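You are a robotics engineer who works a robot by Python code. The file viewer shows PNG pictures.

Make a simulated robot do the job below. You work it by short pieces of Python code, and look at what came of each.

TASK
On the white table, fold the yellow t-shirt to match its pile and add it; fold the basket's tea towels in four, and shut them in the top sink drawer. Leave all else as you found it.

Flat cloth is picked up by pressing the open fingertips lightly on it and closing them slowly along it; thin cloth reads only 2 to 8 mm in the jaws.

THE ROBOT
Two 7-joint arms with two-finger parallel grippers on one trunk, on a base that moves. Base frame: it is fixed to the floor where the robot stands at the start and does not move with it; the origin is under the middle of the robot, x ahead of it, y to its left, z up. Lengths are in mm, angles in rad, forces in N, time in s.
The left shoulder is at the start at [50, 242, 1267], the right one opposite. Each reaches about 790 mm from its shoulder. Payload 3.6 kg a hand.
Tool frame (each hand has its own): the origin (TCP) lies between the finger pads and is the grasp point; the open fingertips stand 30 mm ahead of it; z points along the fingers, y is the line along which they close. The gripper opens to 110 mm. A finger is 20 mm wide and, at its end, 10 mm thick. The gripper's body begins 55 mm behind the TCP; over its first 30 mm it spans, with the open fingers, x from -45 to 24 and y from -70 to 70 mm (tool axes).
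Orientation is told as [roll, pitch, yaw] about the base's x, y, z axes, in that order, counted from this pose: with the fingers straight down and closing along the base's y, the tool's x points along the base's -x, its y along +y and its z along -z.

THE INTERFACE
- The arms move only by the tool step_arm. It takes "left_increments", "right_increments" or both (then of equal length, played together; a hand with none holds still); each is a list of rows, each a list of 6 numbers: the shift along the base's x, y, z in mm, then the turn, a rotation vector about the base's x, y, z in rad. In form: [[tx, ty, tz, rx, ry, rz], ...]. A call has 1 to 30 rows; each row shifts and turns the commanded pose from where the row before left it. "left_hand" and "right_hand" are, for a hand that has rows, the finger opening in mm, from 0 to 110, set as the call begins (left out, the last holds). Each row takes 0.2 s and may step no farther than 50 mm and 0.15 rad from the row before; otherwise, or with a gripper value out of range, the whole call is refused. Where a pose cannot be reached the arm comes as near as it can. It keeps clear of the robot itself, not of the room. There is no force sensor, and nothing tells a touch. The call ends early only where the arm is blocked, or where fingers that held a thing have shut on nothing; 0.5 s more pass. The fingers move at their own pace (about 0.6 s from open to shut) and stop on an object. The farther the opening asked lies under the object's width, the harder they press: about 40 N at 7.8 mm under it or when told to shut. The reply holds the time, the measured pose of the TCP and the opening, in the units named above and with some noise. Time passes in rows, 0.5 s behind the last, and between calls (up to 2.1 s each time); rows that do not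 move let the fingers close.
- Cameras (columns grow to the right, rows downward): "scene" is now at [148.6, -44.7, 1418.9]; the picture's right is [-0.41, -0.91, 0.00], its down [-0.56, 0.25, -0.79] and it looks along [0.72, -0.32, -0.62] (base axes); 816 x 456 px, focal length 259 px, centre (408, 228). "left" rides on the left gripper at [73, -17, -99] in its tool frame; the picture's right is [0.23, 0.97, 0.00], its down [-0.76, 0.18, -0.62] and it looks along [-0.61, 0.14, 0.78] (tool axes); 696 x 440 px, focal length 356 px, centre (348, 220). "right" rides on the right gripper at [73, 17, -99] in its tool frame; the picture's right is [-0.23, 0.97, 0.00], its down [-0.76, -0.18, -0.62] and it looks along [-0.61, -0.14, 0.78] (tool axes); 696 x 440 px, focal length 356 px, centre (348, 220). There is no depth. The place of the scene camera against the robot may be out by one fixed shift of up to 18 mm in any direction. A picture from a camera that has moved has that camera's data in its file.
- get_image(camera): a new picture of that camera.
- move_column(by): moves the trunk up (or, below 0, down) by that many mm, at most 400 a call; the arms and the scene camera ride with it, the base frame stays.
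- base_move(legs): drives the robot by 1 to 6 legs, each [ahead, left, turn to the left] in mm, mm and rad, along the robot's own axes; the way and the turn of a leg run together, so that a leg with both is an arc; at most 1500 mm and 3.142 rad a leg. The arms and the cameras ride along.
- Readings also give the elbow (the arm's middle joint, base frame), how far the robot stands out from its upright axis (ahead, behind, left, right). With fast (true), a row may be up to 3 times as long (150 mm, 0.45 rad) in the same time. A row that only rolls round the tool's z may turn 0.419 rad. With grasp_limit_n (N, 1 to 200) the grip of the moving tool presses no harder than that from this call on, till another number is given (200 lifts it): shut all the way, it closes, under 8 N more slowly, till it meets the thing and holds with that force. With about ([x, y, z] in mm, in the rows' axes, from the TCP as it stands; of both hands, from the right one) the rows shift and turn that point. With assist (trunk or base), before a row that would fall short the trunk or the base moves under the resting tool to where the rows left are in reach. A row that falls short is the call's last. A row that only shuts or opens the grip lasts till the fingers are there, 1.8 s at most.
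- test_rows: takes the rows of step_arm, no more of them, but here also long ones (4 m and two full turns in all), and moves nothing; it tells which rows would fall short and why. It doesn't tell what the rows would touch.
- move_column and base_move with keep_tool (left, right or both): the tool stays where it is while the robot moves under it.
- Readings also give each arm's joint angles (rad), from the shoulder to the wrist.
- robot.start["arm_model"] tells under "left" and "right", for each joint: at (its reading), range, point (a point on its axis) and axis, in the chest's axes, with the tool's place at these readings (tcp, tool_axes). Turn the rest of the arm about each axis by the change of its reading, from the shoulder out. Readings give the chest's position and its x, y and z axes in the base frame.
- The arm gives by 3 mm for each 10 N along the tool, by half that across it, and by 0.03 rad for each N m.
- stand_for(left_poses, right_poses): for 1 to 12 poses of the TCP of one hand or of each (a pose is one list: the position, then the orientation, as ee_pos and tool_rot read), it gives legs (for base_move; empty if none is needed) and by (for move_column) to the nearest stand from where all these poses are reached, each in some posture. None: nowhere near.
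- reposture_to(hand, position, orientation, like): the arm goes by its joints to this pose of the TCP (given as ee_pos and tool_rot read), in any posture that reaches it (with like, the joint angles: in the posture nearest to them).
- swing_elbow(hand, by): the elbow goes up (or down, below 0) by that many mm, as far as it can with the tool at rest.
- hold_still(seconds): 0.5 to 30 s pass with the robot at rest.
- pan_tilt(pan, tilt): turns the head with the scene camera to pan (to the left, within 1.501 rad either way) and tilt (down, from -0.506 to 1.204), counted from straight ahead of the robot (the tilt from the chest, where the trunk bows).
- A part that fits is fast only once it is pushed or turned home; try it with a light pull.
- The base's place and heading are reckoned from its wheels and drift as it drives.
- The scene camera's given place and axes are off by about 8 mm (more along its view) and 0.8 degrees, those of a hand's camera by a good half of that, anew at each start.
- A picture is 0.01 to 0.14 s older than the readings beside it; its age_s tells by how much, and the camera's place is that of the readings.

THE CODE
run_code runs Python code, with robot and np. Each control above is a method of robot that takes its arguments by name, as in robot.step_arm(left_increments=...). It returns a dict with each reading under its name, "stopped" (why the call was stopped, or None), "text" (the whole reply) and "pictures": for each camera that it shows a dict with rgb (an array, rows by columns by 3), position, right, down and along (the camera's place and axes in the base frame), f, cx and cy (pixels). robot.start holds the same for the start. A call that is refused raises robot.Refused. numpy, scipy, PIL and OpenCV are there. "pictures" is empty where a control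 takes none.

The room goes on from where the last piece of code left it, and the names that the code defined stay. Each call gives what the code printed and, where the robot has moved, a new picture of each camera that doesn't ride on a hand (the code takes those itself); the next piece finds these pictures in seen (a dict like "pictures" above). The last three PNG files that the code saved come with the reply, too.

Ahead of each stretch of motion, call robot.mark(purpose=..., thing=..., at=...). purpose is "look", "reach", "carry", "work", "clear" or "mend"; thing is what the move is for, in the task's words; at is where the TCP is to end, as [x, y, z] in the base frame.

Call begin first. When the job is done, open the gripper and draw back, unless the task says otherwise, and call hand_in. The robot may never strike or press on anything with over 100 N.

Request:
begin()

```text
The code runs in /workdir/runs/start0.
time: 0.0
left_ee_pos: [348.7, 29.3, 996.0]
left_tool_rot: [0.007, 0.003, 0.002]
left_finger_gap: 110.0
left_joint angles: [1.272, 0.33, -1.452, 1.99, 1.969, -2.121, 2.347]
left_elbow: [334.1, 316.0, 1156.9]
right_ee_pos: [328.6, -337.9, 938.4]
right_tool_rot: [0.002, 0.007, -0.004]
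right_finger_gap: 110.0
right_joint angles: [0.082, 0.675, -0.04, 2.194, 2.733, 2.733, 2.416]
right_elbow: [79.1, -436.1, 1023.0]
trunk travel left (down, up): [-382.0, 381.0]
robot x, y, heading: [-0.2, 3.1, 0.002]
stands out: [420.0, 280.0, 370.0, 510.0]
chest position: [30.7, -0.3, 1268.8]
chest axes: [[0.9964, 0.0, -0.0843], [0.0, 1.0, 0.0001], [0.0843, -0.0001, 0.9964]]
head pan, tilt: [-0.422, 0.667]
at 0 s; pictures: scene
```

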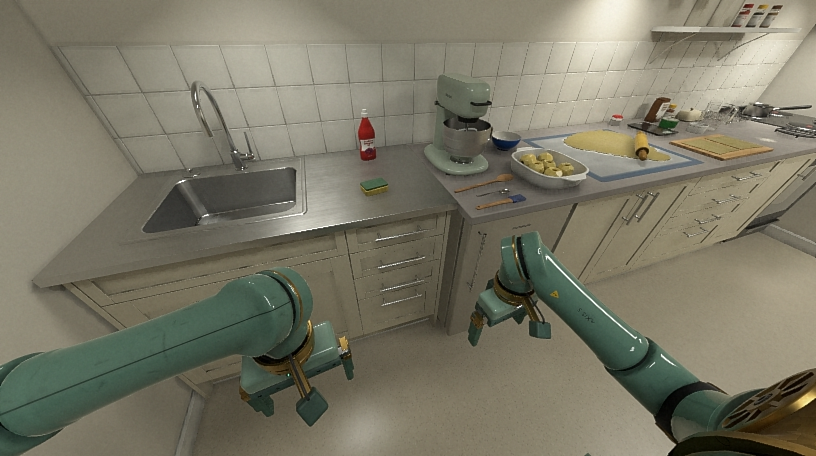

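```python
import json
for k,v in robot.start.items():
    if k=='pictures':
        for c,p in v.items():
            print(c,{a:(b if a!='rgb' else b.shape) for a,b in p.items()})
    else: print(k, v)
print([m for m in dir(robot) if not m.startswith('_')])
import os; print(os.getcwd(), os.listdir('.'))
```

```text
stopped None
text time: 0.0
left_ee_pos: [348.7, 29.3, 996.0]
left_tool_rot: [0.007, 0.003, 0.002]
left_finger_gap: 110.0
left_joint angles: [1.272, 0.33, -1.452, 1.99, 1.969, -2.121, 2.347]
left_elbow: [334.1, 316.0, 1156.9]
right_ee_pos: [328.6, -337.9, 938.4]
right_tool_rot: [0.002, 0.007, -0.004]
right_finger_gap: 110.0
right_joint angles: [0.082, 0.675, -0.04, 2.194, 2.733, 2.733, 2.416]
right_elbow: [79.1, -436.1, 1023.0]
trunk travel left (down, up): [-382.0, 381.0]
robot x, y, heading: [-0.2, 3.1, 0.002]
stands out: [420.0, 280.0, 370.0, 510.0]
chest position: [30.7, -0.3, 1268.8]
chest axes: [[0.9964, 0.0, -0.0843], [0.0, 1.0, 0.0001], [0.0843, -0.0001, 0.9964]]
head pan, tilt: [-0.422, 0.667]
time 0.0
left_ee_pos [348.7, 29.3, 996.0]
left_tool_rot [0.007, 0.003, 0.002]
left_finger_gap 110.0
left_joint angles [1.272, 0.33, -1.452, 1.99, 1.969, -2.121, 2.347]
left_elbow [334.1, 316.0, 1156.9]
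right_ee_pos [328.6, -337.9, 938.4]
right_tool_rot [0.002, 0.007, -0.004]
right_finger_gap 110.0
right_joint angles [0.082, 0.675, -0.04, 2.194, 2.733, 2.733, 2.416]
right_elbow [79.1, -436.1, 1023.0]
trunk travel left (down, up) [-382.0, 381.0]
robot x, y, heading [-0.2, 3.1, 0.002]
stands out [420.0, 280.0, 370.0, 510.0]
chest position [30.7, -0.3, 1268.8]
chest axes [[0.9964, 0.0, -0.0843], [0.0, 1.0, 0.0001], [0.0843, -0.0001, 0.9964]]
head pan, tilt [-0.422, 0.667]
scene {'position': array([ 148.6,  -44.7, 1418.9]), 'right': array([-0.4098, -0.9122,  0.    ]), 'down': array([-0.5645,  0.2536, -0.7855]), 'along': array([ 0.7165, -0.322 , -0.6188]), 'f': 258.9, 'cx': 408.0, 'cy': 228.0, 'age_s': 0.026, 'rgb': (456, 816, 3)}
right {'position': array([ 256.5, -320.2, 1038. ]), 'right': array([ 0.231 ,  0.9729, -0.0012]), 'down': array([ 0.7662, -0.1812,  0.6166]), 'along': array([ 0.5997, -0.1434, -0.7873]), 'f': 356.5, 'cx': 348.0, 'cy': 220.0, 'age_s': 0.053, 'rgb': (440, 696, 3)}
left {'position': array([ 275.7,   11.3, 1094.8]), 'right': array([-0.2288,  0.9735,  0.0082]), 'down': array([0.7644, 0.1744, 0.6208]), 'along': array([ 0.6028,  0.1483, -0.784 ]), 'f': 356.5, 'cx': 348.0, 'cy': 220.0, 'age_s': 0.048, 'rgb': (440, 696, 3)}
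arm_model {'left': {'at': [1.27287, 0.33057, -1.45142, 1.9902, 1.96891, -2.12127, 2.34677], 'range': [[-1.15192, 2.96706], [-0.40143, 2.56563], [-2.56563, 2.56563], [0.03491, 2.51327], [-2.86234, 2.86234], [-2.86234, 2.86234], [-3.00197, 3.00197]], 'point': [[19.5, 173.8, 0.2], [19.5, 241.9, 0.2], [104.1, 272.2, -25.8], [311.6, 315.7, -85.8], [334.7, 222.0, -80.9], [324.0, 28.1, -55.3], [328.4, 28.5, -110.1]], 'axis': [[0.0, -1.0, 0.0001], [0.2932, 0.0001, 0.956], [-0.9043, -0.3245, 0.2774], [-0.2542, -0.1128, -0.9606], [0.0549, 0.9899, -0.1308], [-0.658, 0.6016, 0.4529], [-0.0808, -0.0073, 0.9967]], 'slides': [False, False, False, False, False, False, False], 'tcp': [339.3, 29.5, -244.6], 'tool_axes': [[-0.9967, -0.002, -0.0808], [-0.0026, 1.0, 0.0071], [0.0808, 0.0073, -0.9967]]}, 'right': {'at': [0.08116, 0.67614, -0.03979, 2.19388, 2.73336, 2.73388, 2.41623], 'range': [[-1.15192, 2.96706], [-0.40143, 2.56563], [-2.56563, 2.56563], [0.03491, 2.51327], [-2.86234, 2.86234], [-2.86234, 2.86234], [-3.00197, 3.00197]], 'point': [[19.5, -173.5, 0.3], [19.5, -241.5, 0.3], [25.4, -300.1, -72.5], [68.4, -435.9, -240.6], [158.2, -414.2, -212.0], [309.6, -337.7, -114.2], [313.8, -337.7, -169.0]], 'axis': [[0.0, -1.0, 0.0001], [-0.9967, 0.0, -0.0815], [0.0636, -0.6258, -0.7774], [-0.0113, -0.7793, 0.6265], [0.7733, 0.3904, 0.4996], [0.6137, 0.6462, -0.4537], [0.0771, 0.0008, -0.997]], 'slides': [False, False, False, False, False, False, False], 'tcp': [324.2, -337.6, -303.6], 'tool_axes': [[-0.997, 0.0037, -0.0771], [0.0037, 1.0, 0.0011], [0.0771, 0.0008, -0.997]]}}
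['Refused', 'start']
/workdir/runs/start0 ['now.json', '.link', '.new', '.mark', '.shown', 'printed.txt', 'pics']
at 0 s; pictures: none, as the robot has not moved
```

```python
from PIL import Image
import cv2
P={}
def save(p,name,s=2,crop=None):
    a=p['rgb']
    if crop: a=a[crop[1]:crop[3],crop[0]:crop[2]]
    im=Image.fromarray(a); im=im.resize((int(im.width*s),int(im.height*s)),Image.LANCZOS); im.save(name+'.png')
def snap(cam,name,s=2):
    p=robot.get_image(camera=cam)['pictures'][cam]; P[name]=p; save(p,name,s); return p
def ray(p,u,v):
    d=np.array(p['along'])+np.array(p['right'])*(u-p['cx'])/p['f']+np.array(p['down'])*(v-p['cy'])/p['f']
    return d/np.linalg.norm(d)
def onz(p,u,v,z):
    d=ray(p,u,v); o=np.array(p['position']); return o+d*(z-o[2])/d[2]
def proj(p,X):
    d=np.array(X,float)-p['position']; z=d@p['along']; return np.array([p['cx']+p['f']*(d@p['right'])/z,p['cy']+p['f']*(d@p['down'])/z])
def tri(*obs):
    A=np.zeros((3,3));b=np.zeros(3)
    for p,u,v in obs:
        d=ray(p,u,v);M=np.eye(3)-np.outer(d,d);A+=M;b+=M@np.array(p['position'])
    X=np.linalg.solve(A,b); return X,[np.round(proj(p,X)-[u,v],1) for p,u,v in obs]
np.set_printoptions(precision=1,suppress=True)
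P['s0']=robot.start['pictures']['scene']; save(P['s0'],'s0')
robot.mark(purpose='look',thing='white table',at=[328.6,-337.9,938.4])
r=robot.pan_tilt(pan=-1.5,tilt=0.45)
snap('scene','s1')
```

```text
at 2 s; pictures: scene, s0.png, s1.png
```

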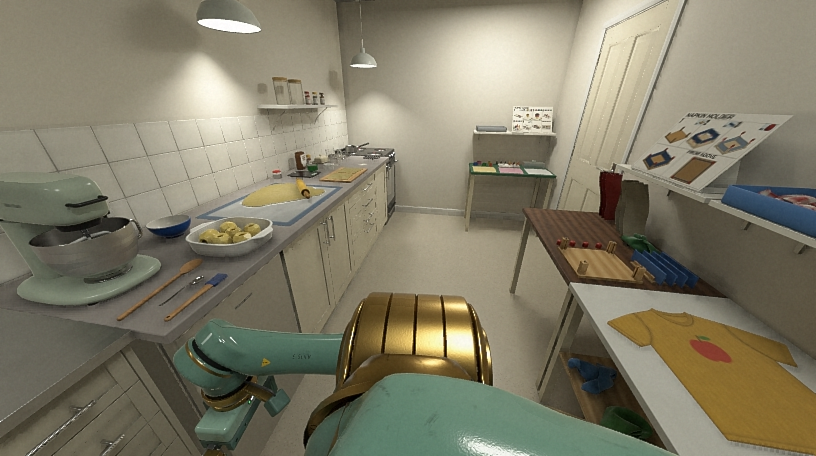

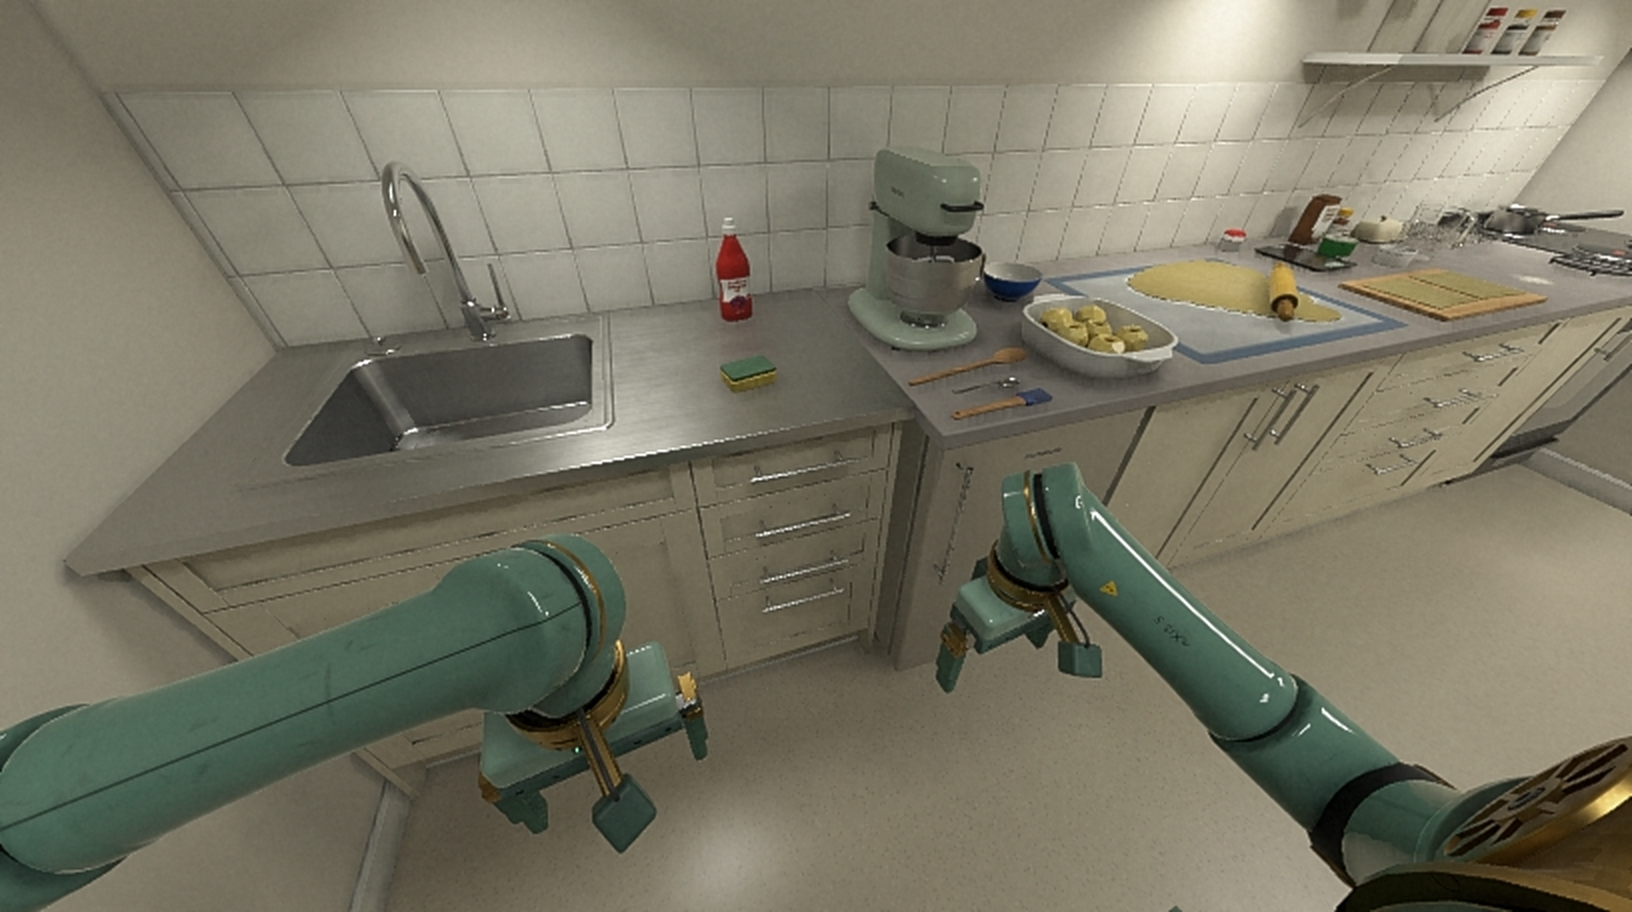

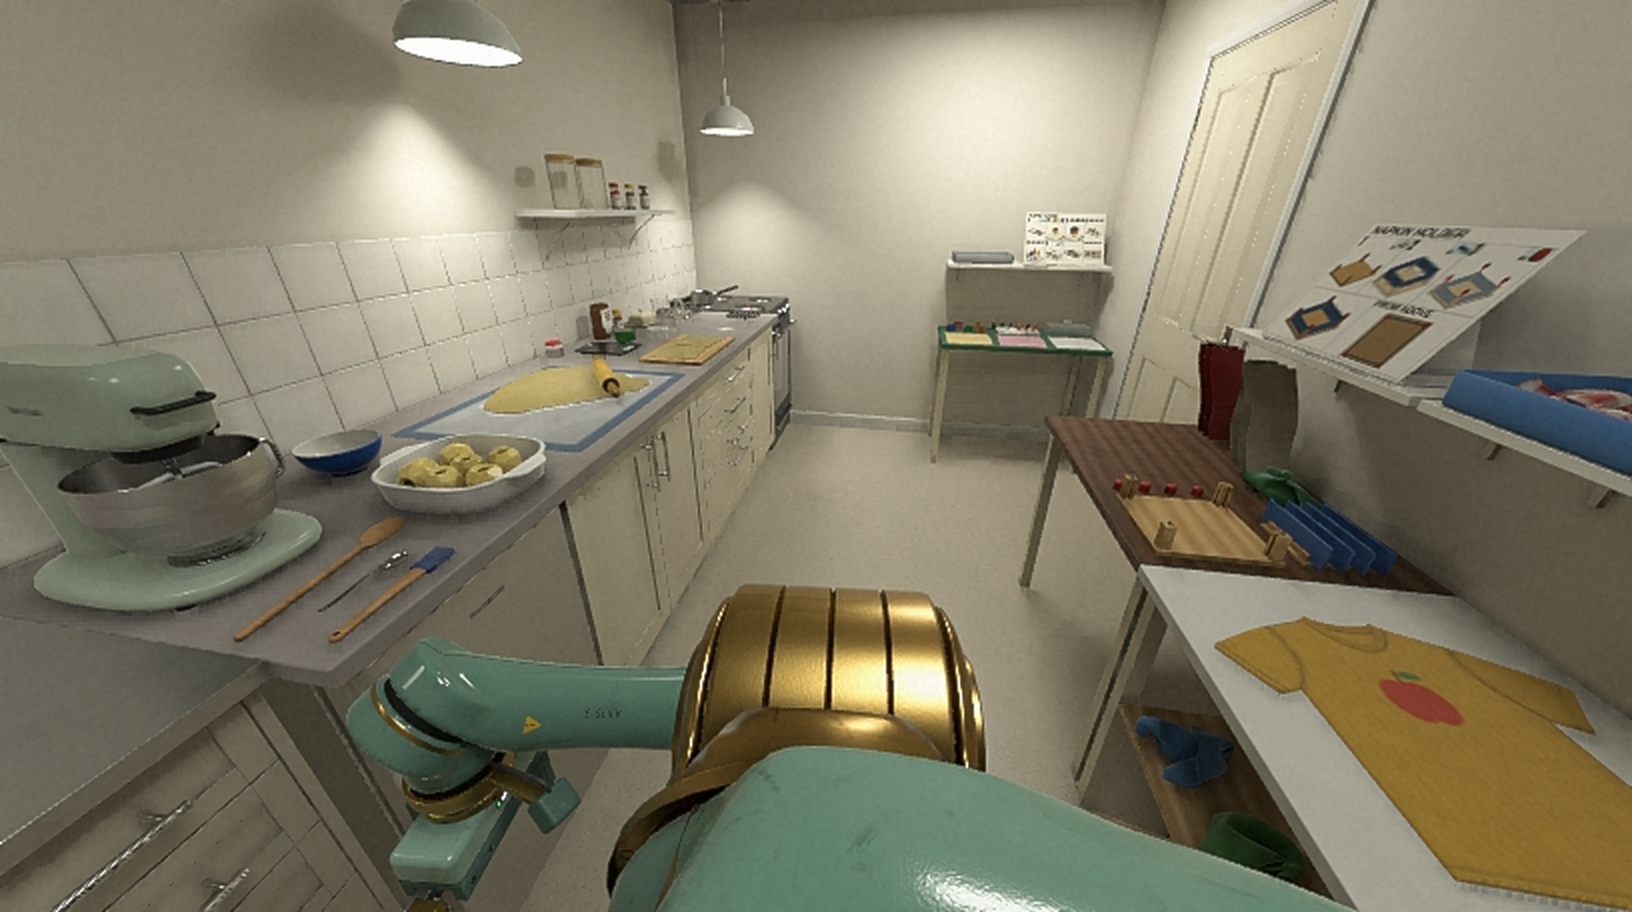

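```python
p=P['s1']
for n,(u,v) in dict(foot=(1078,778),foot2=(1024,586),fridge_foot=(600,660),farwall=(860,425)).items(): print(n,onz(p,u/2,v/2,0))
for z in (720,750,800,850,900): print(z,onz(p,570,283.5,z),onz(p,1350/2,456,z),onz(p,1462/2,598/2,z))
p=P['s0']
for n,(u,v) in dict(corner=(420,790),cab=(870,655),fr=(900,668),sk=(360,905)).items(): print(n,onz(p,u/2,v/2,0))
for z in (850,900): print(z,onz(p,66/2,562/2,z),onz(p,912/2,405/2,z),onz(p,945/2,436/2,z))
r=robot.pan_tilt(pan=1.5,tilt=0.6)
snap('scene','s2')
```

```text
foot [ -610.4 -1081.8     0. ]
foot2 [ -695.6 -1904.3     0. ]
fridge_foot [  912.3 -1393.1     0. ]
farwall [  -15.3 -3643.4     0. ]
720 [ -596. -1097.   720.] [-527.1 -464.9  720. ] [-1205.3 -1039.    720. ]
750 [ -568.9 -1056.4   750. ] [-502.9 -450.5  750. ] [-1152.9 -1000.8   750. ]
800 [-523.7 -988.7  800. ] [-462.4 -426.5  800. ] [-1065.6  -937.1   800. ]
850 [-478.5 -921.   850. ] [-422.  -402.5  850. ] [-978.3 -873.4  850. ]
900 [-433.3 -853.3  900. ] [-381.6 -378.5  900. ] [-891.  -809.7  900. ]
corner [988.  635.1   0. ]
cab [ 852.6 -537.4    0. ]
fr [ 780.6 -597.2    0. ]
sk [790.3 720.7   0. ]
850 [1020.3  722.4  850. ] [ 880. -587.  850.] [ 763.7 -585.2  850. ]
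900 [943.7 655.  900. ] [ 815.8 -539.3  900. ] [ 709.6 -537.7  900. ]
at 5 s; pictures: scene, s2.png
```

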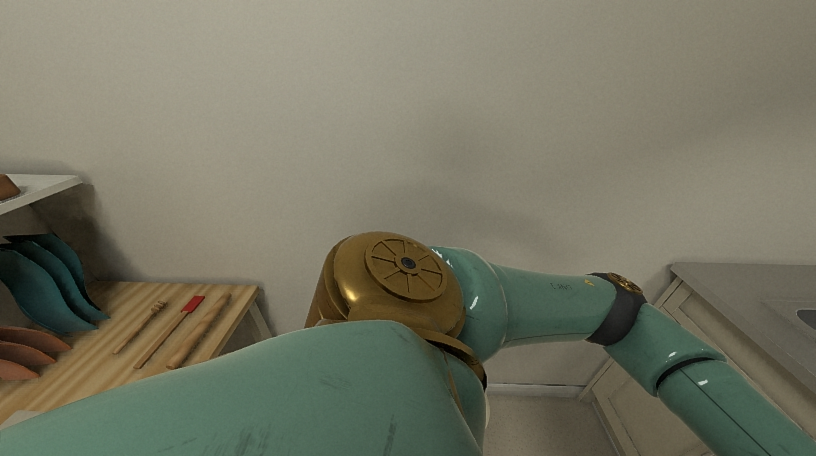

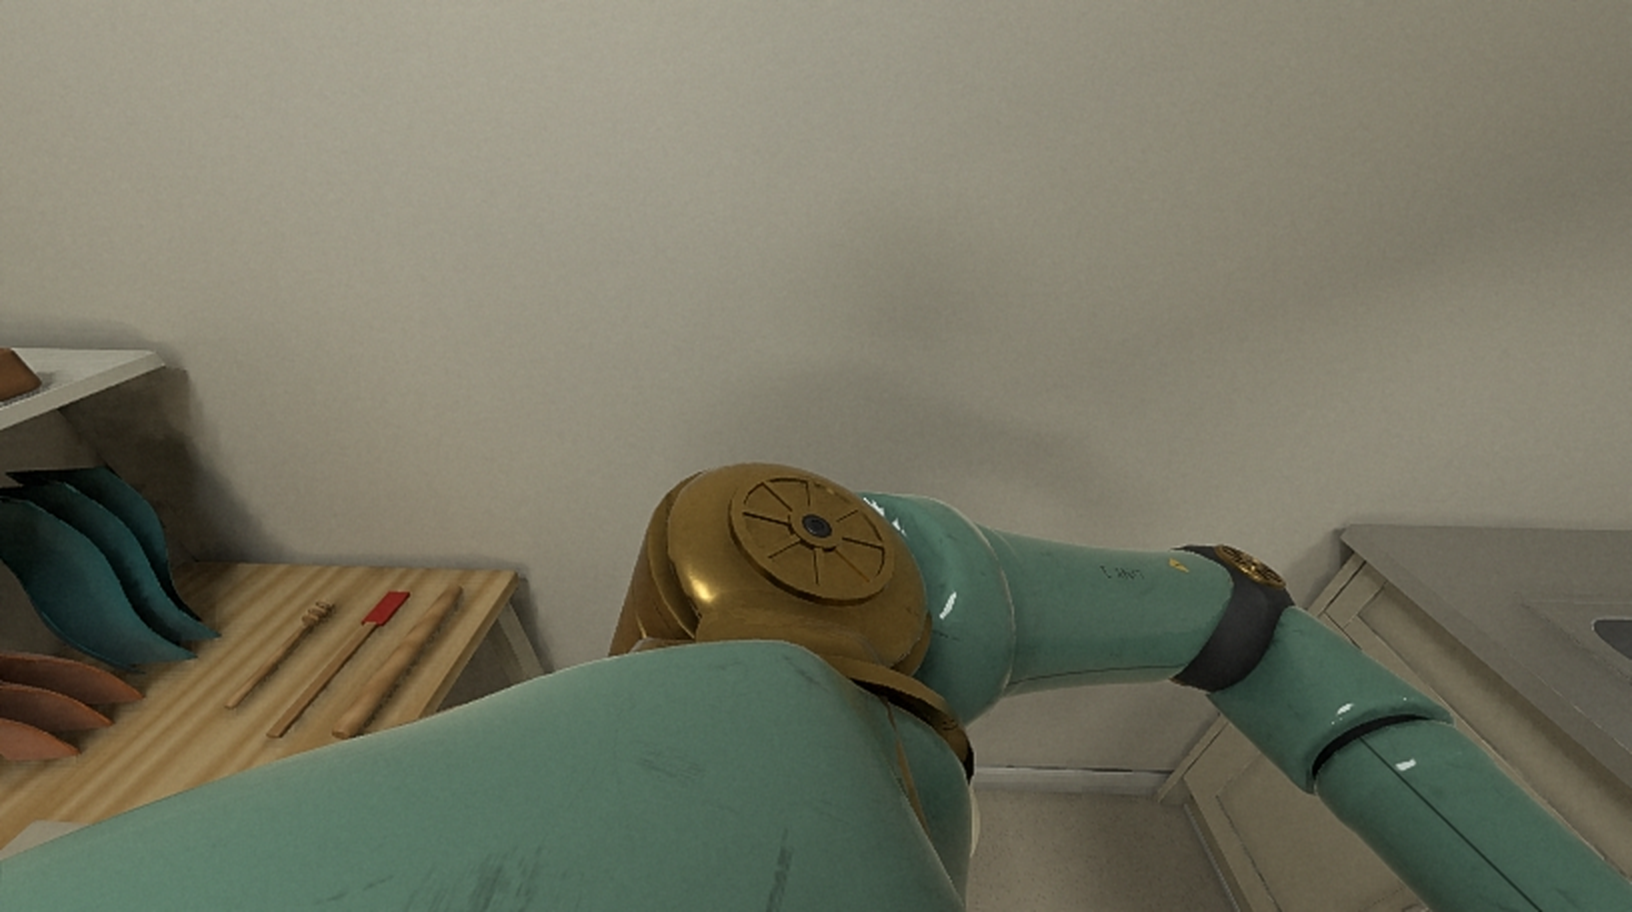

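```python
print(onz(P['s2'],40,412,750),onz(P['s2'],258,286,750))
robot.mark(purpose='look',thing='white table',at=[-350,8,996])
r=robot.base_move(legs=[[0,0,3.033]]); print(r['text'])
r=robot.pan_tilt(pan=0.45,tilt=0.7)
snap('scene','s3')
```

```text
[-758.8  419.   750. ] [-420.5  777.9  750. ]
time: 12.0
left_ee_pos: [-349.6, 12.0, 996.1]
left_tool_rot: [0.007, 0.003, 3.026]
left_finger_gap: 110.0
left_joint angles: [1.272, 0.33, -1.45, 1.99, 1.969, -2.121, 2.347]
left_elbow: [-369.0, -274.0, 1157.1]
right_ee_pos: [-286.6, 374.3, 938.3]
right_tool_rot: [0.0, 0.009, 3.019]
right_finger_gap: 110.0
right_joint angles: [0.082, 0.677, -0.04, 2.194, 2.733, 2.735, 2.416]
right_elbow: [-27.1, 441.9, 1023.1]
trunk travel left (down, up): [-382.0, 381.0]
robot x, y, heading: [1.2, 1.0, 3.022]
stands out: [420.0, 320.0, 370.0, 510.0]
chest position: [-30.4, 3.7, 1268.7]
chest axes: [[-0.9895, 0.1174, -0.0843], [-0.1178, -0.993, 0.0], [-0.0837, 0.0099, 0.9964]]
head pan, tilt: [1.501, 0.6]
at 14 s; pictures: scene, s3.png
```

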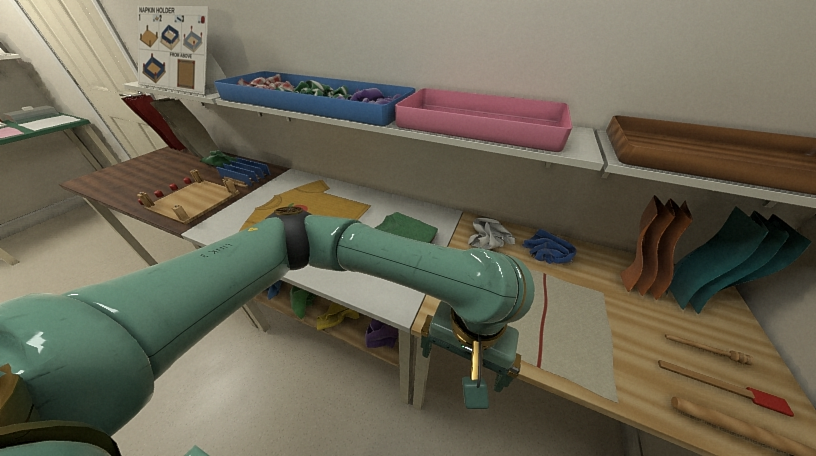

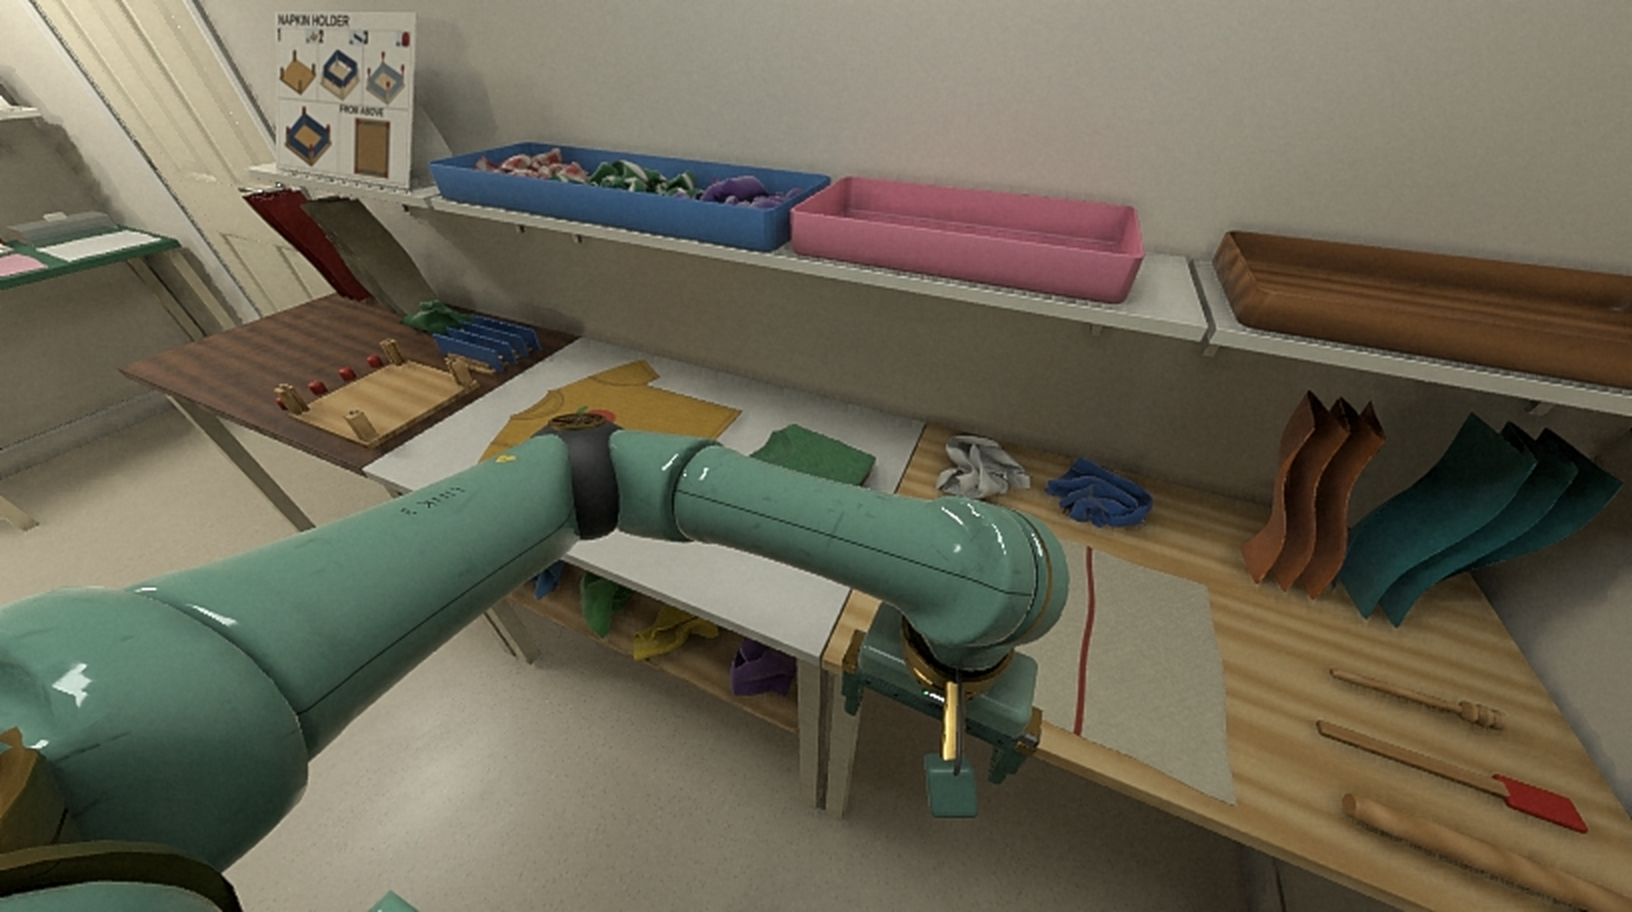

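```python
a,b=P['s1'],P['s3']
def T2(n,*o):
    X,e=tri(*[(p,u/2,v/2) for p,u,v in o]); print(n,X,e); return X
T2('tableFL',(a,1140,567),(b,364,469))
T2('tableBL',(a,1456,597),(b,583,338))
T2('brown',(a,1046,417),(b,120,370))
T2('basketFL',(a,1452,375),(b,430,163))
for n,(u,v) in dict(FR=(820,655),BR=(926,423),FL=(364,469),BL=(583,338)).items(): print(n,[onz(b,u/2,v/2,z) for z in (740,760)])
print('foot',onz(b,820/2,808/2,0),onz(b,528/2,660/2,0))
save(b,'c1',5,(200,50,430,140)); save(a,'c2',5,(680,150,816,260))
for c in ('left','right'): snap(c,'h_'+c,1.5)
save(b,'c1',5,(200,50,430,140))
```

```text
tableFL [ -532.8 -1000.8   801.2] [array([ 0.9, -2. ]), array([1.1, 2.4])]
tableBL [-1036.   -923.7   821.6] [array([ 1.3, -2.1]), array([0.5, 1.8])]
brown [ -561.9 -1694.3   851.2] [array([ 0.6, -1.3]), array([1.2, 2.1])]
basketFL [-851.7 -943.5 1223.4] [array([ 2.6, -3.2]), array([0.9, 3.6])]
FR [array([-502.3, -144.2,  740. ]), array([-491.9, -140.7,  760. ])]
BR [array([-1089. ,   -97.7,   740. ]), array([-1061.2,   -95.7,   760. ])]
FL [array([ -579.8, -1114.7,   740. ]), array([ -567. , -1082.6,   760. ])]
BL [array([-1174.2, -1062.8,   740. ]), array([-1143.8, -1032.2,   760. ])]
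foot [-526.3 -148.6    0. ] [ -599.8 -1063.4     0. ]
at 14 s; pictures: h_left.png, h_right.png, c1.png
```

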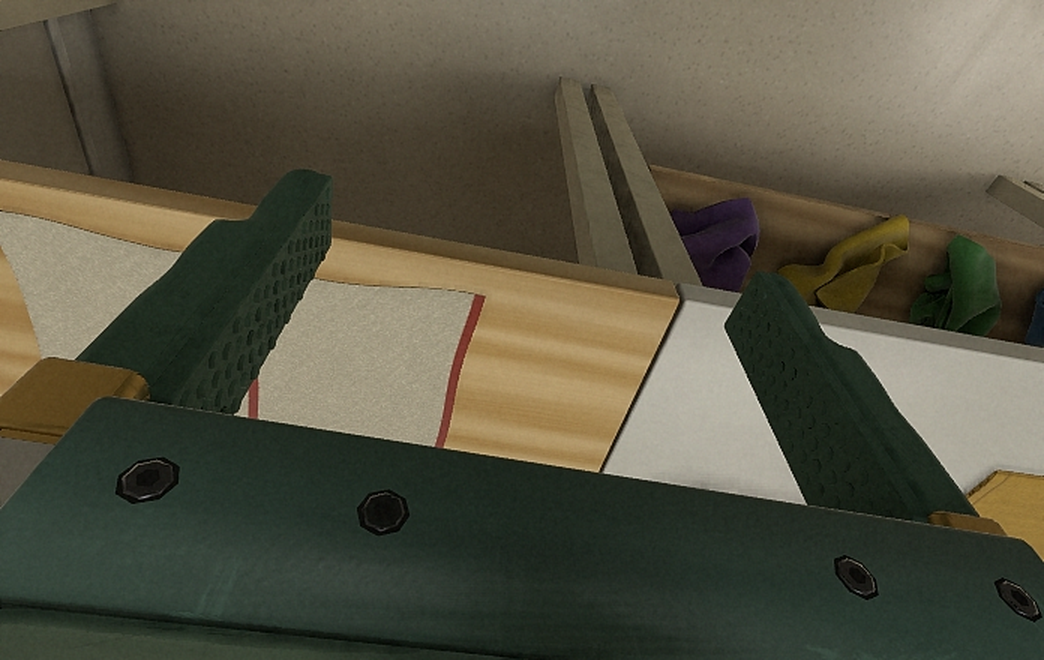

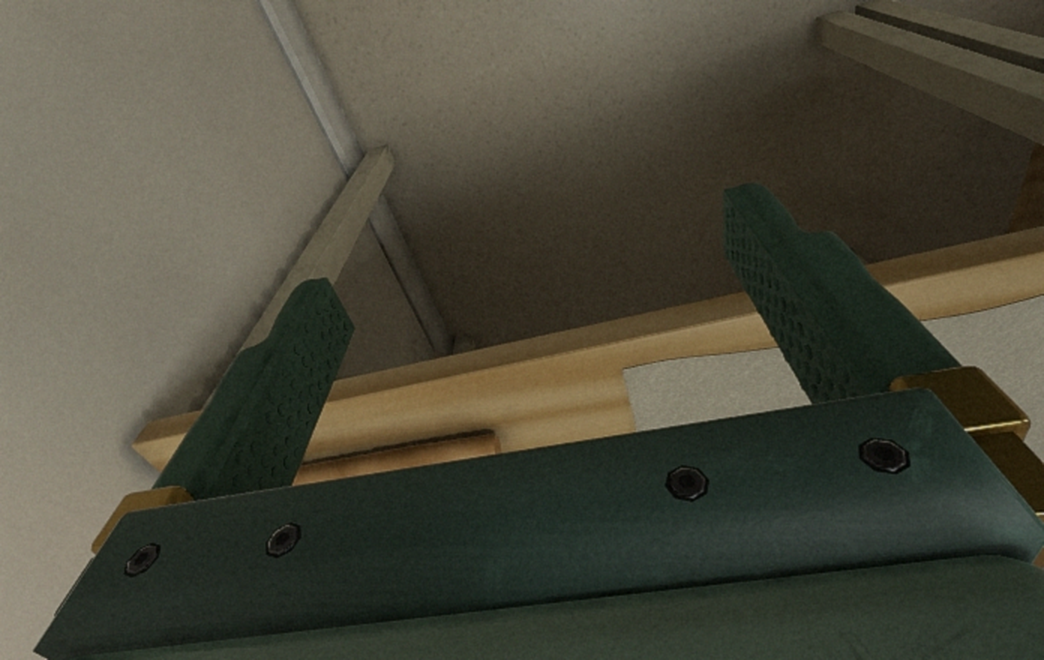

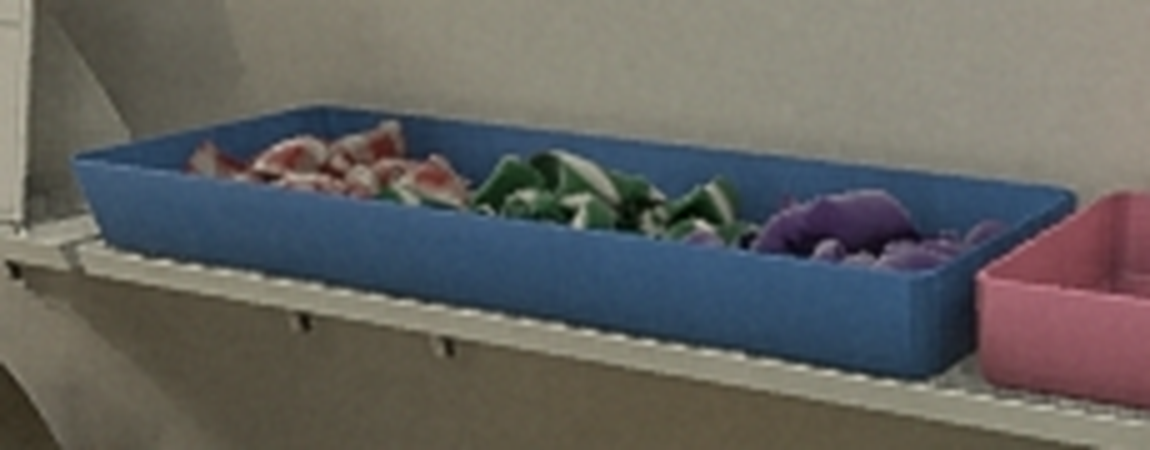

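```python
X,e=tri((P['s3'],821/2,655/2),(P['h_left'],680/1.5,297/1.5)); print('FR',X,e)
X,e=tri((P['s3'],1233/2,805/2),(P['h_right'],623/1.5,369/1.5)); print('towel corner',X,e)
from scipy.spatial.transform import Rotation as Rot
from scipy.optimize import least_squares
AM=robot.start['arm_model']
def fk(side,q,full=False):
    m=AM[side]; R=np.eye(3); t=np.zeros(3); pts=[]
    for i in range(7):
        a=np.array(m['axis'][i]); a=a/np.linalg.norm(a); p=np.array(m['point'][i])
        pts.append(R@p+t)
        Ri=Rot.from_rotvec(a*(q[i]-m['at'][i])).as_matrix()
        t=R@(p-Ri@p)+t; R=R@Ri
    pos=R@np.array(m['tcp'])+t; Rt=R@np.array(m['tool_axes']).T
    return (pos,Rt,pts) if full else (pos,Rt)
for s in ('left','right'):
    pos,Rt,pts=fk(s,np.zeros(7),True); print(s,pos,np.round(Rt,2).tolist()); print(np.array(pts))
    m=AM[s]; R=np.eye(3)
    for i in range(7):
        a=np.array(m['axis'][i]); print('  axis',i,np.round(R@a,2).tolist()); R=R@Rot.from_rotvec(a/np.linalg.norm(a)*(-m['at'][i])).as_matrix()
print(robot.test_rows(left_increments=[[30,-300,0,0,0,0]])['text'])
```

```text
FR [-515.  -144.6  723.1] [array([ 0.7, -0.9]), array([ 1.4, -2.3])]
towel corner [-497.3  367.1  728.1] [array([ 3.2, -2.6]), array([ 2.5, -7.8])]
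left [  19.7  241.8 -789.7] [[-1.0, -0.0, 0.0], [-0.0, 1.0, -0.0], [-0.0, -0.0, -1.0]]
[[  19.5  173.8    0.2]
 [  19.5  241.9    0.2]
 [  19.5  241.8  -93.4]
 [  48.7  241.8 -311.7]
 [  19.6  241.8 -403.9]
 [  19.6  241.8 -599.8]
 [  19.7  241.8 -654.7]]
  axis 0 [0.0, -1.0, 0.0]
  axis 1 [1.0, 0.0, 0.0]
  axis 2 [-0.0, 0.0, 1.0]
  axis 3 [0.0, -1.0, 0.0]
  axis 4 [-0.0, 0.0, 1.0]
  axis 5 [-0.0, -0.87, 0.5]
  axis 6 [-0.0, 0.0, 1.0]
right [  19.7 -241.6 -789.7] [[-1.0, 0.0, 0.0], [-0.0, 1.0, -0.0], [-0.0, -0.0, -1.0]]
[[  19.5 -173.5    0.3]
 [  19.5 -241.5    0.3]
 [  19.5 -241.5  -93.3]
 [  48.8 -241.5 -311.7]
 [  19.6 -241.5 -403.9]
 [  19.7 -241.6 -599.7]
 [  19.7 -241.6 -654.7]]
  axis 0 [0.0, -1.0, 0.0]
  axis 1 [-1.0, 0.0, -0.0]
  axis 2 [0.0, -0.0, -1.0]
  axis 3 [0.0, -1.0, 0.0]
  axis 4 [0.0, -0.0, -1.0]
  axis 5 [0.0, -0.87, -0.5]
  axis 6 [0.0, -0.0, -1.0]
every row is in reach
at 14 s; pictures: scene
```

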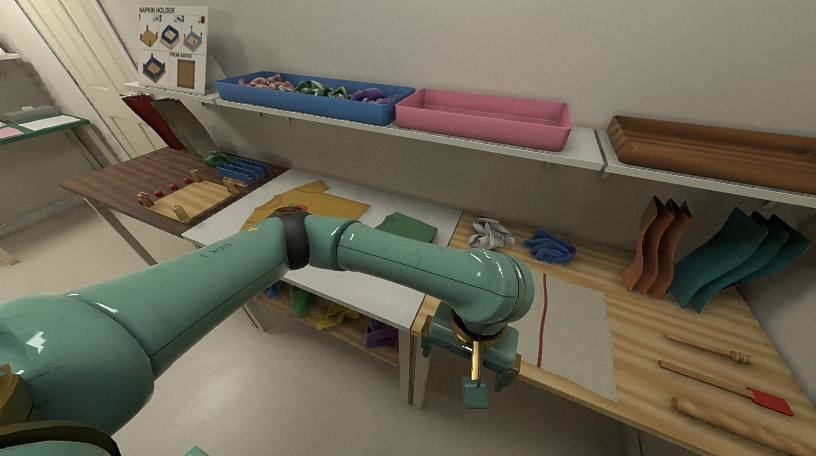

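```python
H=3.033
R0=np.diag([-1.,1,-1])
def Rz(a): return Rot.from_euler('z',a).as_matrix()
def Rx(a): return Rot.from_euler('x',a).as_matrix()
def Ry(a): return Rot.from_euler('y',a).as_matrix()
def toF(X): return Rz(-H)@np.array(X,float)
def toB(X): return Rz(H)@np.array(X,float)
def ori(yaw=0,lean=0,side=0):
    # F frame; lean>0: fingers point forward (+X of F); yaw turns the hand about its own vertical first
    return Ry(-lean)@Rx(side)@Rz(yaw)@R0
ST={}
def upd(r):
    for k,v in r.items():
        if k not in('pictures',): ST[k]=v
    return r
def pose(s):
    return toF(ST[s+'_ee_pos']), Rz(-H)@Rot.from_euler('xyz',ST[s+'_tool_rot']).as_matrix()@R0
def base():
    x,y,h=ST['robot x, y, heading']; p=toF([x,y,0]); return p[0],p[1],(h-H+np.pi)%(2*np.pi)-np.pi
def status():
    for s in('left','right'):
        p,R=pose(s); print(s,p,'rpy',np.round(Rot.from_matrix(R@R0).as_euler('xyz'),2).tolist(),'gap',ST[s+'_finger_gap'],'elb',toF(ST[s+'_elbow']),'q',np.round(ST[s+'_joint angles'],2).tolist())
    print('base',np.round(base(),3).tolist(),'chest',toF(ST['chest position']),'bow',round(float(np.arcsin(-ST['chest axes'][0][2])),3),'t',ST['time'],'stopped',ST.get('stopped'))
def camF(p):
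    q=dict(p)
    for k in('position','right','down','along'): q[k]=toF(p[k])
    return q
def snap(cam,name,s=2):
    r=robot.get_image(camera=cam); upd(r); p=camF(r['pictures'][cam]); P[name]=p
    if s: save(p,name,s)
    return p
def mark(purpose,thing,at): robot.mark(purpose=purpose,thing=thing,at=[float(x) for x in np.round(toB(at))])
def mkrows(paths,step=40,astep=0.13,start=None):
    # paths: {side:[(pos,R or None[,step]),...]} of equal length
    cur={s:(start[s] if start and s in start else pose(s)) for s in paths}; rows={s:[] for s in paths}
    n=len(next(iter(paths.values())))
    for i in range(n):
        seg={};k=1
        for s in paths:
            w=paths[s][i]; p0,Ra=cur[s]; p1=p0 if w[0] is None else np.array(w[0],float); Rb=Ra if w[1] is None else w[1]
            st=w[2] if len(w)>2 else step
            rv=Rot.from_matrix(Rb@Ra.T).as_rotvec(); seg[s]=(p1-p0,rv); cur[s]=(p1,Rb)
            k=max(k,int(np.ceil(np.linalg.norm(p1-p0)/st-1e-6)),int(np.ceil(np.linalg.norm(rv)/astep-1e-6)))
        for s in paths:
            d,rv=seg[s]; rows[s]+=[[float(x) for x in np.r_[toB(d),toB(rv)]/k]]*k
    return rows
def test(L=None,R=None,**kw):
    paths={s:w for s,w in(('left',L),('right',R)) if w}
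    rows=mkrows(paths,step=1e4,astep=3)
    return robot.test_rows(**{s+'_increments':rows[s] for s in rows})['text']
def go(L=None,R=None,lg=None,rg=None,step=40,astep=0.13,quiet=False,start=None,**kw):
    paths={s:w for s,w in(('left',L),('right',R)) if w}
    rows=mkrows(paths,step,astep,start); n=len(next(iter(rows.values())))
    nc=int(np.ceil(n/30)); sz=int(np.ceil(n/nc))
    for i in range(0,n,sz):
        a={s+'_increments':rows[s][i:i+sz] for s in rows}
        if lg is not None and i==0: a['left_hand']=lg
        if rg is not None and i==0: a['right_hand']=rg
        r=upd(robot.step_arm(**a,**kw))
        if r['stopped']: print('STOPPED',r['stopped']); break
    if not quiet: status()
    return r
snap('scene','tmp',0); status()
for k in ('s0','s1','s2','s3','h_left','h_right'): P[k]=camF(P[k])
print(tri((P['s3'],821/2,655/2),(P['h_left'],680/1.5,297/1.5)))
print(onz(P['s3'],182,234.5,760),onz(P['s3'],410,327.5,760))
mark('look','white table',[330,330,960])
go(L=[([330,330,960],ori())])
r=upd(robot.base_move(legs=[[0,620,0.01]]))
upd(robot.pan_tilt(pan=0,tilt=0.7)); status()
snap('scene','s4')
```

```text
Traceback (most recent call last):
  File "code7", line 63, in <module>
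    snap('scene','tmp',0); status()
                           ~~~~~~^^
  File "code7", line 22, in status
    p,R=pose(s); print(s,p,'rpy',np.round(Rot.from_matrix(R@R0).as_euler('xyz'),2).tolist(),'gap',ST[s+'_finger_gap'],'elb',toF(ST[s+'_elbow']),'q',np.round(ST[s+'_joint angles'],2).tolist())
        ~~~~^^^
  File "code7", line 17, in pose
    return toF(ST[s+'_ee_pos']), Rz(-H)@Rot.from_euler('xyz',ST[s+'_tool_rot']).as_matrix()@R0
               ~~^^^^^^^^^^^^^
KeyError: 'left_ee_pos'
at 14 s; pictures: none, as the robot has not moved
```

```python
upd(r); status()
for k in ('s0','s1','s2','s3','h_left','h_right'): P[k]=camF(P[k])
print(tri((P['s3'],821/2,655/2),(P['h_left'],680/1.5,297/1.5)))
print(onz(P['s3'],182,234.5,760),onz(P['s3'],410,327.5,760))
mark('look','white table',[330,330,960])
go(L=[([330,330,960],ori())])
r=upd(robot.base_move(legs=[[0,620,0.01]]))
upd(robot.pan_tilt(pan=0,tilt=0.7)); status()
snap('scene','s4')
```

```text
left [348.9  25.7 996.1] rpy [0.01, 0.0, -0.01] gap 110.0 elb [ 337.1  312.4 1157.1] q [1.27, 0.33, -1.45, 1.99, 1.97, -2.12, 2.35]
right [ 325.2 -341.3  938.3] rpy [0.0, 0.01, -0.01] gap 110.0 elb [  73.8 -436.6 1023.1] q [0.08, 0.68, -0.04, 2.19, 2.73, 2.73, 2.42]
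base [-1.085, -1.124, -0.011] chest [  30.5   -0.6 1268.7] bow 0.084 t 13.7 stopped None
(array([496.3, 199.5, 723.1]), [array([ 0.7, -0.9]), array([ 1.4, -2.3])])
[ 446.4 1137.6  760. ] [473.7 193.2 760. ]
left [329.8 330.3 960. ] rpy [0.0, 0.0, -0.0] gap 110.0 elb [ 135.6  536.9 1207.1] q [0.9, 1.33, -1.18, 2.24, 1.74, -1.69, 1.42]
right [ 325.6 -341.3  937.9] rpy [0.0, 0.01, -0.01] gap 110.0 elb [  74.8 -436.5 1023.1] q [0.08, 0.68, -0.04, 2.19, 2.73, 2.73, 2.42]
base [-1.085, -1.124, -0.011] chest [  30.6   -0.5 1268.5] bow 0.085 t 16.3 stopped None
left [330.9 950.7 960.5] rpy [-0.0, 0.0, 0.01] gap 110.0 elb [ 134.6 1155.5 1207.2] q [0.9, 1.34, -1.18, 2.24, 1.74, -1.69, 1.43]
right [334.8 279.  938.3] rpy [0.0, 0.01, -0.0] gap 110.0 elb [  85.   180.3 1023.1] q [0.08, 0.68, -0.04, 2.19, 2.73, 2.74, 2.42]
base [4.96, 616.066, -0.001] chest [  35.9  616.5 1268.3] bow 0.085 t 21.9 stopped None
at 22 s; pictures: scene, s4.png
```

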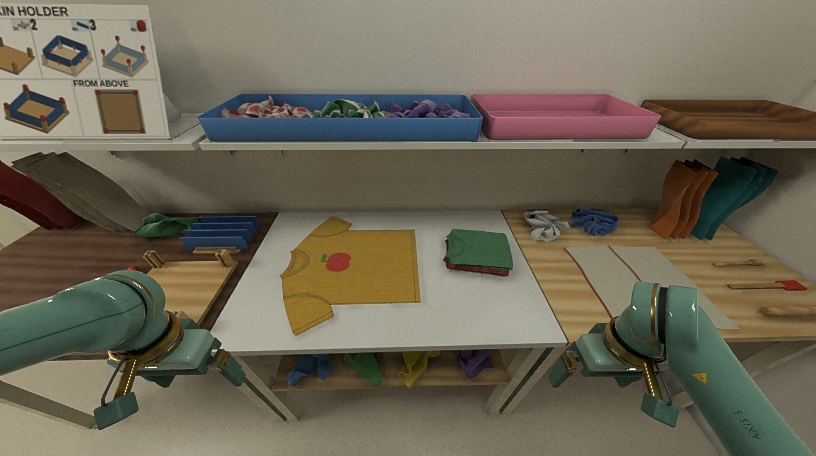

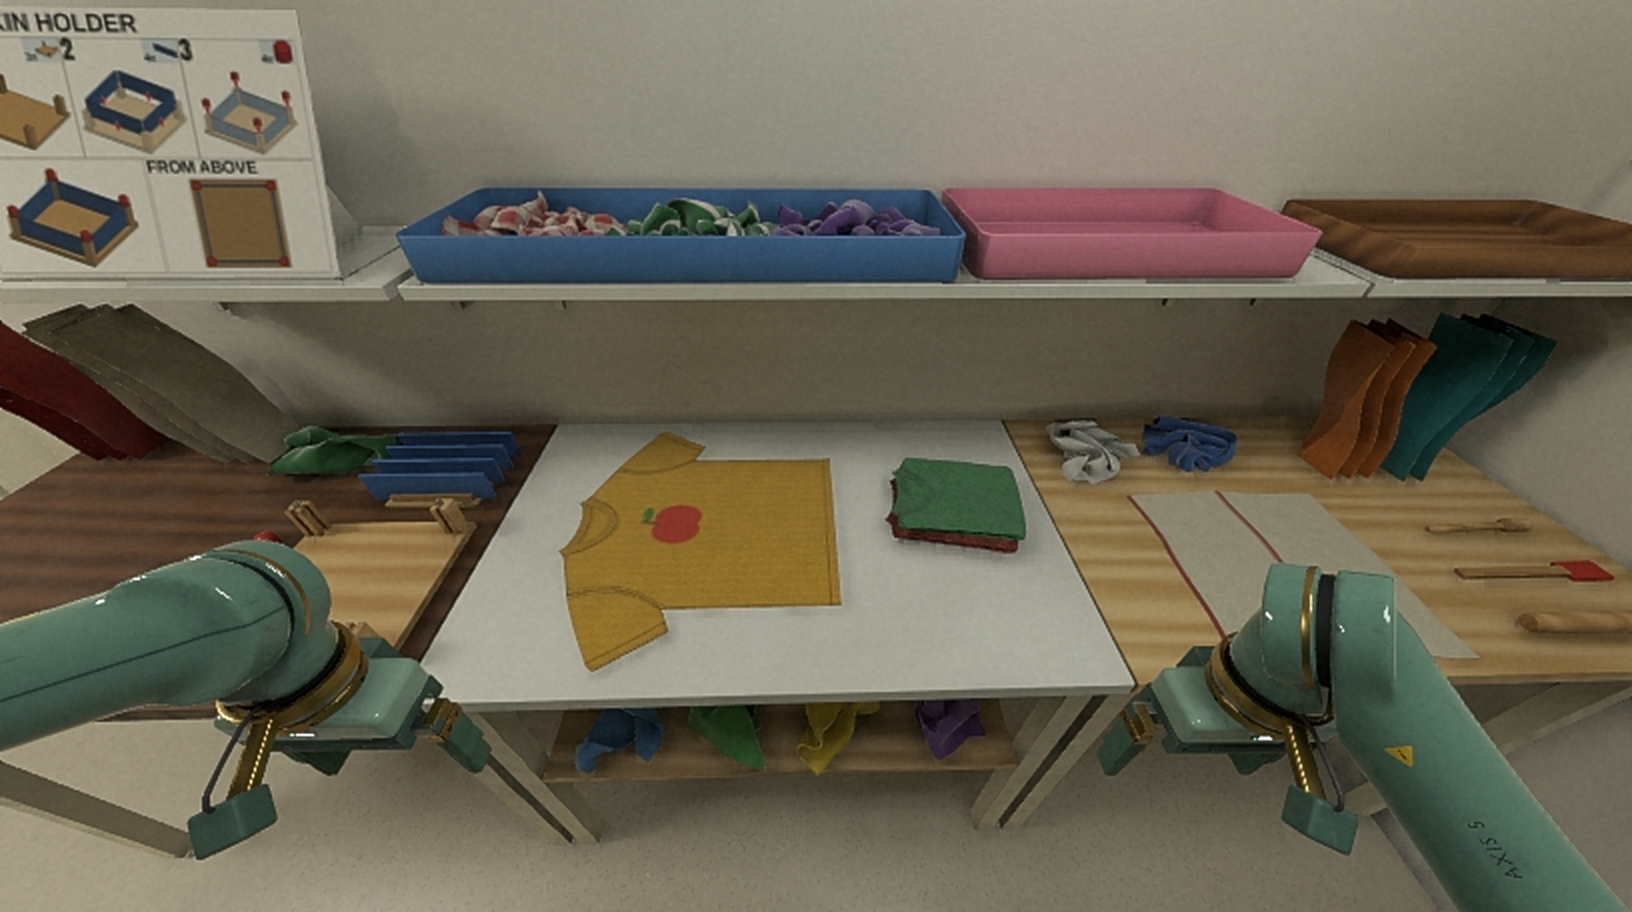

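```python
a,b,c=P['s3'],P['s4'],P['s1']
T2('FR',(a,821,655),(b,1134,685))
T2('BR',(a,926,423),(b,1003,421))
T2('BL',(a,583,338),(b,557,424))
T2('hem far',(a,741,410),(b,829,459))
T2('sleeve far',(a,643,361),(b,667,433))
T2('sleeve far2',(a,659,378),(b,705,447))
T2('pile farL',(a,796,424),(b,906,458))
T2('pile farR',(a,874,457),(b,1013,467))
T2('basket FL',(a,430,163),(b,398,236))
T2('basket FR',(a,775,210),(b,962,236))
T2('basket BR',(a,830,177),(b,932,189))
T2('shelf FR',(a,1205,330),(b,1368,285))
T2('shelf FL',(a,432,201),(b,402,288))
def avg(cam,name,n=6):
    ps=[snap(cam,name,0) for i in range(n)]; p=ps[-1]; p['rgb']=np.mean([q['rgb'].astype(float) for q in ps],0).round().astype(np.uint8); P[name]=p; return p
avg('scene','s4')
save(P['s4'],'c1',10,(430,215,530,290)); save(P['s4'],'c2',6,(265,205,435,345)); save(P['s4'],'c3',5,(195,85,490,150))
```

```text
FR [486.9 196.6 740.6] [array([ 0.4, -0.9]), array([0.2, 1.1])]
BR [1063.9  213.4  748.7] [array([ 0.1, -0.5]), array([-0. ,  0.5])]
BL [1041.7 1167.3  753.5] [array([ 0.2, -0.8]), array([0. , 1.1])]
hem far [923.3 592.1 759.7] [array([ 0.2, -0.6]), array([-0. ,  0.7])]
sleeve far [996.8 921.7 764.9] [array([ 0.2, -0.8]), array([0., 1.])]
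sleeve far2 [952.1 836.9 763.6] [array([ 0.3, -1. ]), array([0. , 1.2])]
pile farL [905.4 447.2 778.6] [array([ 0.1, -0.5]), array([-0. ,  0.6])]
pile farR [861.9 260.9 792.2] [array([ 0.3, -1. ]), array([-0. ,  1.1])]
basket FL [ 795.7 1110.8 1218.6] [array([0., 0.]), array([0., 0.])]
basket FR [ 835.9  434.1 1206.5] [array([-0. ,  0.1]), array([-0., -0.])]
basket BR [1038.2  438.3 1211.9] [array([ 0. , -0.6]), array([-0.1,  0.7])]
shelf FR [ 846.  -129.7 1137.8] [array([ 0.3, -0.7]), array([-0.2,  0.7])]
shelf FL [ 780.5 1126.8 1159.6] [array([-0. , -0.5]), array([0.2, 0.8])]
at 22 s; pictures: c1.png, c2.png, c3.png
```

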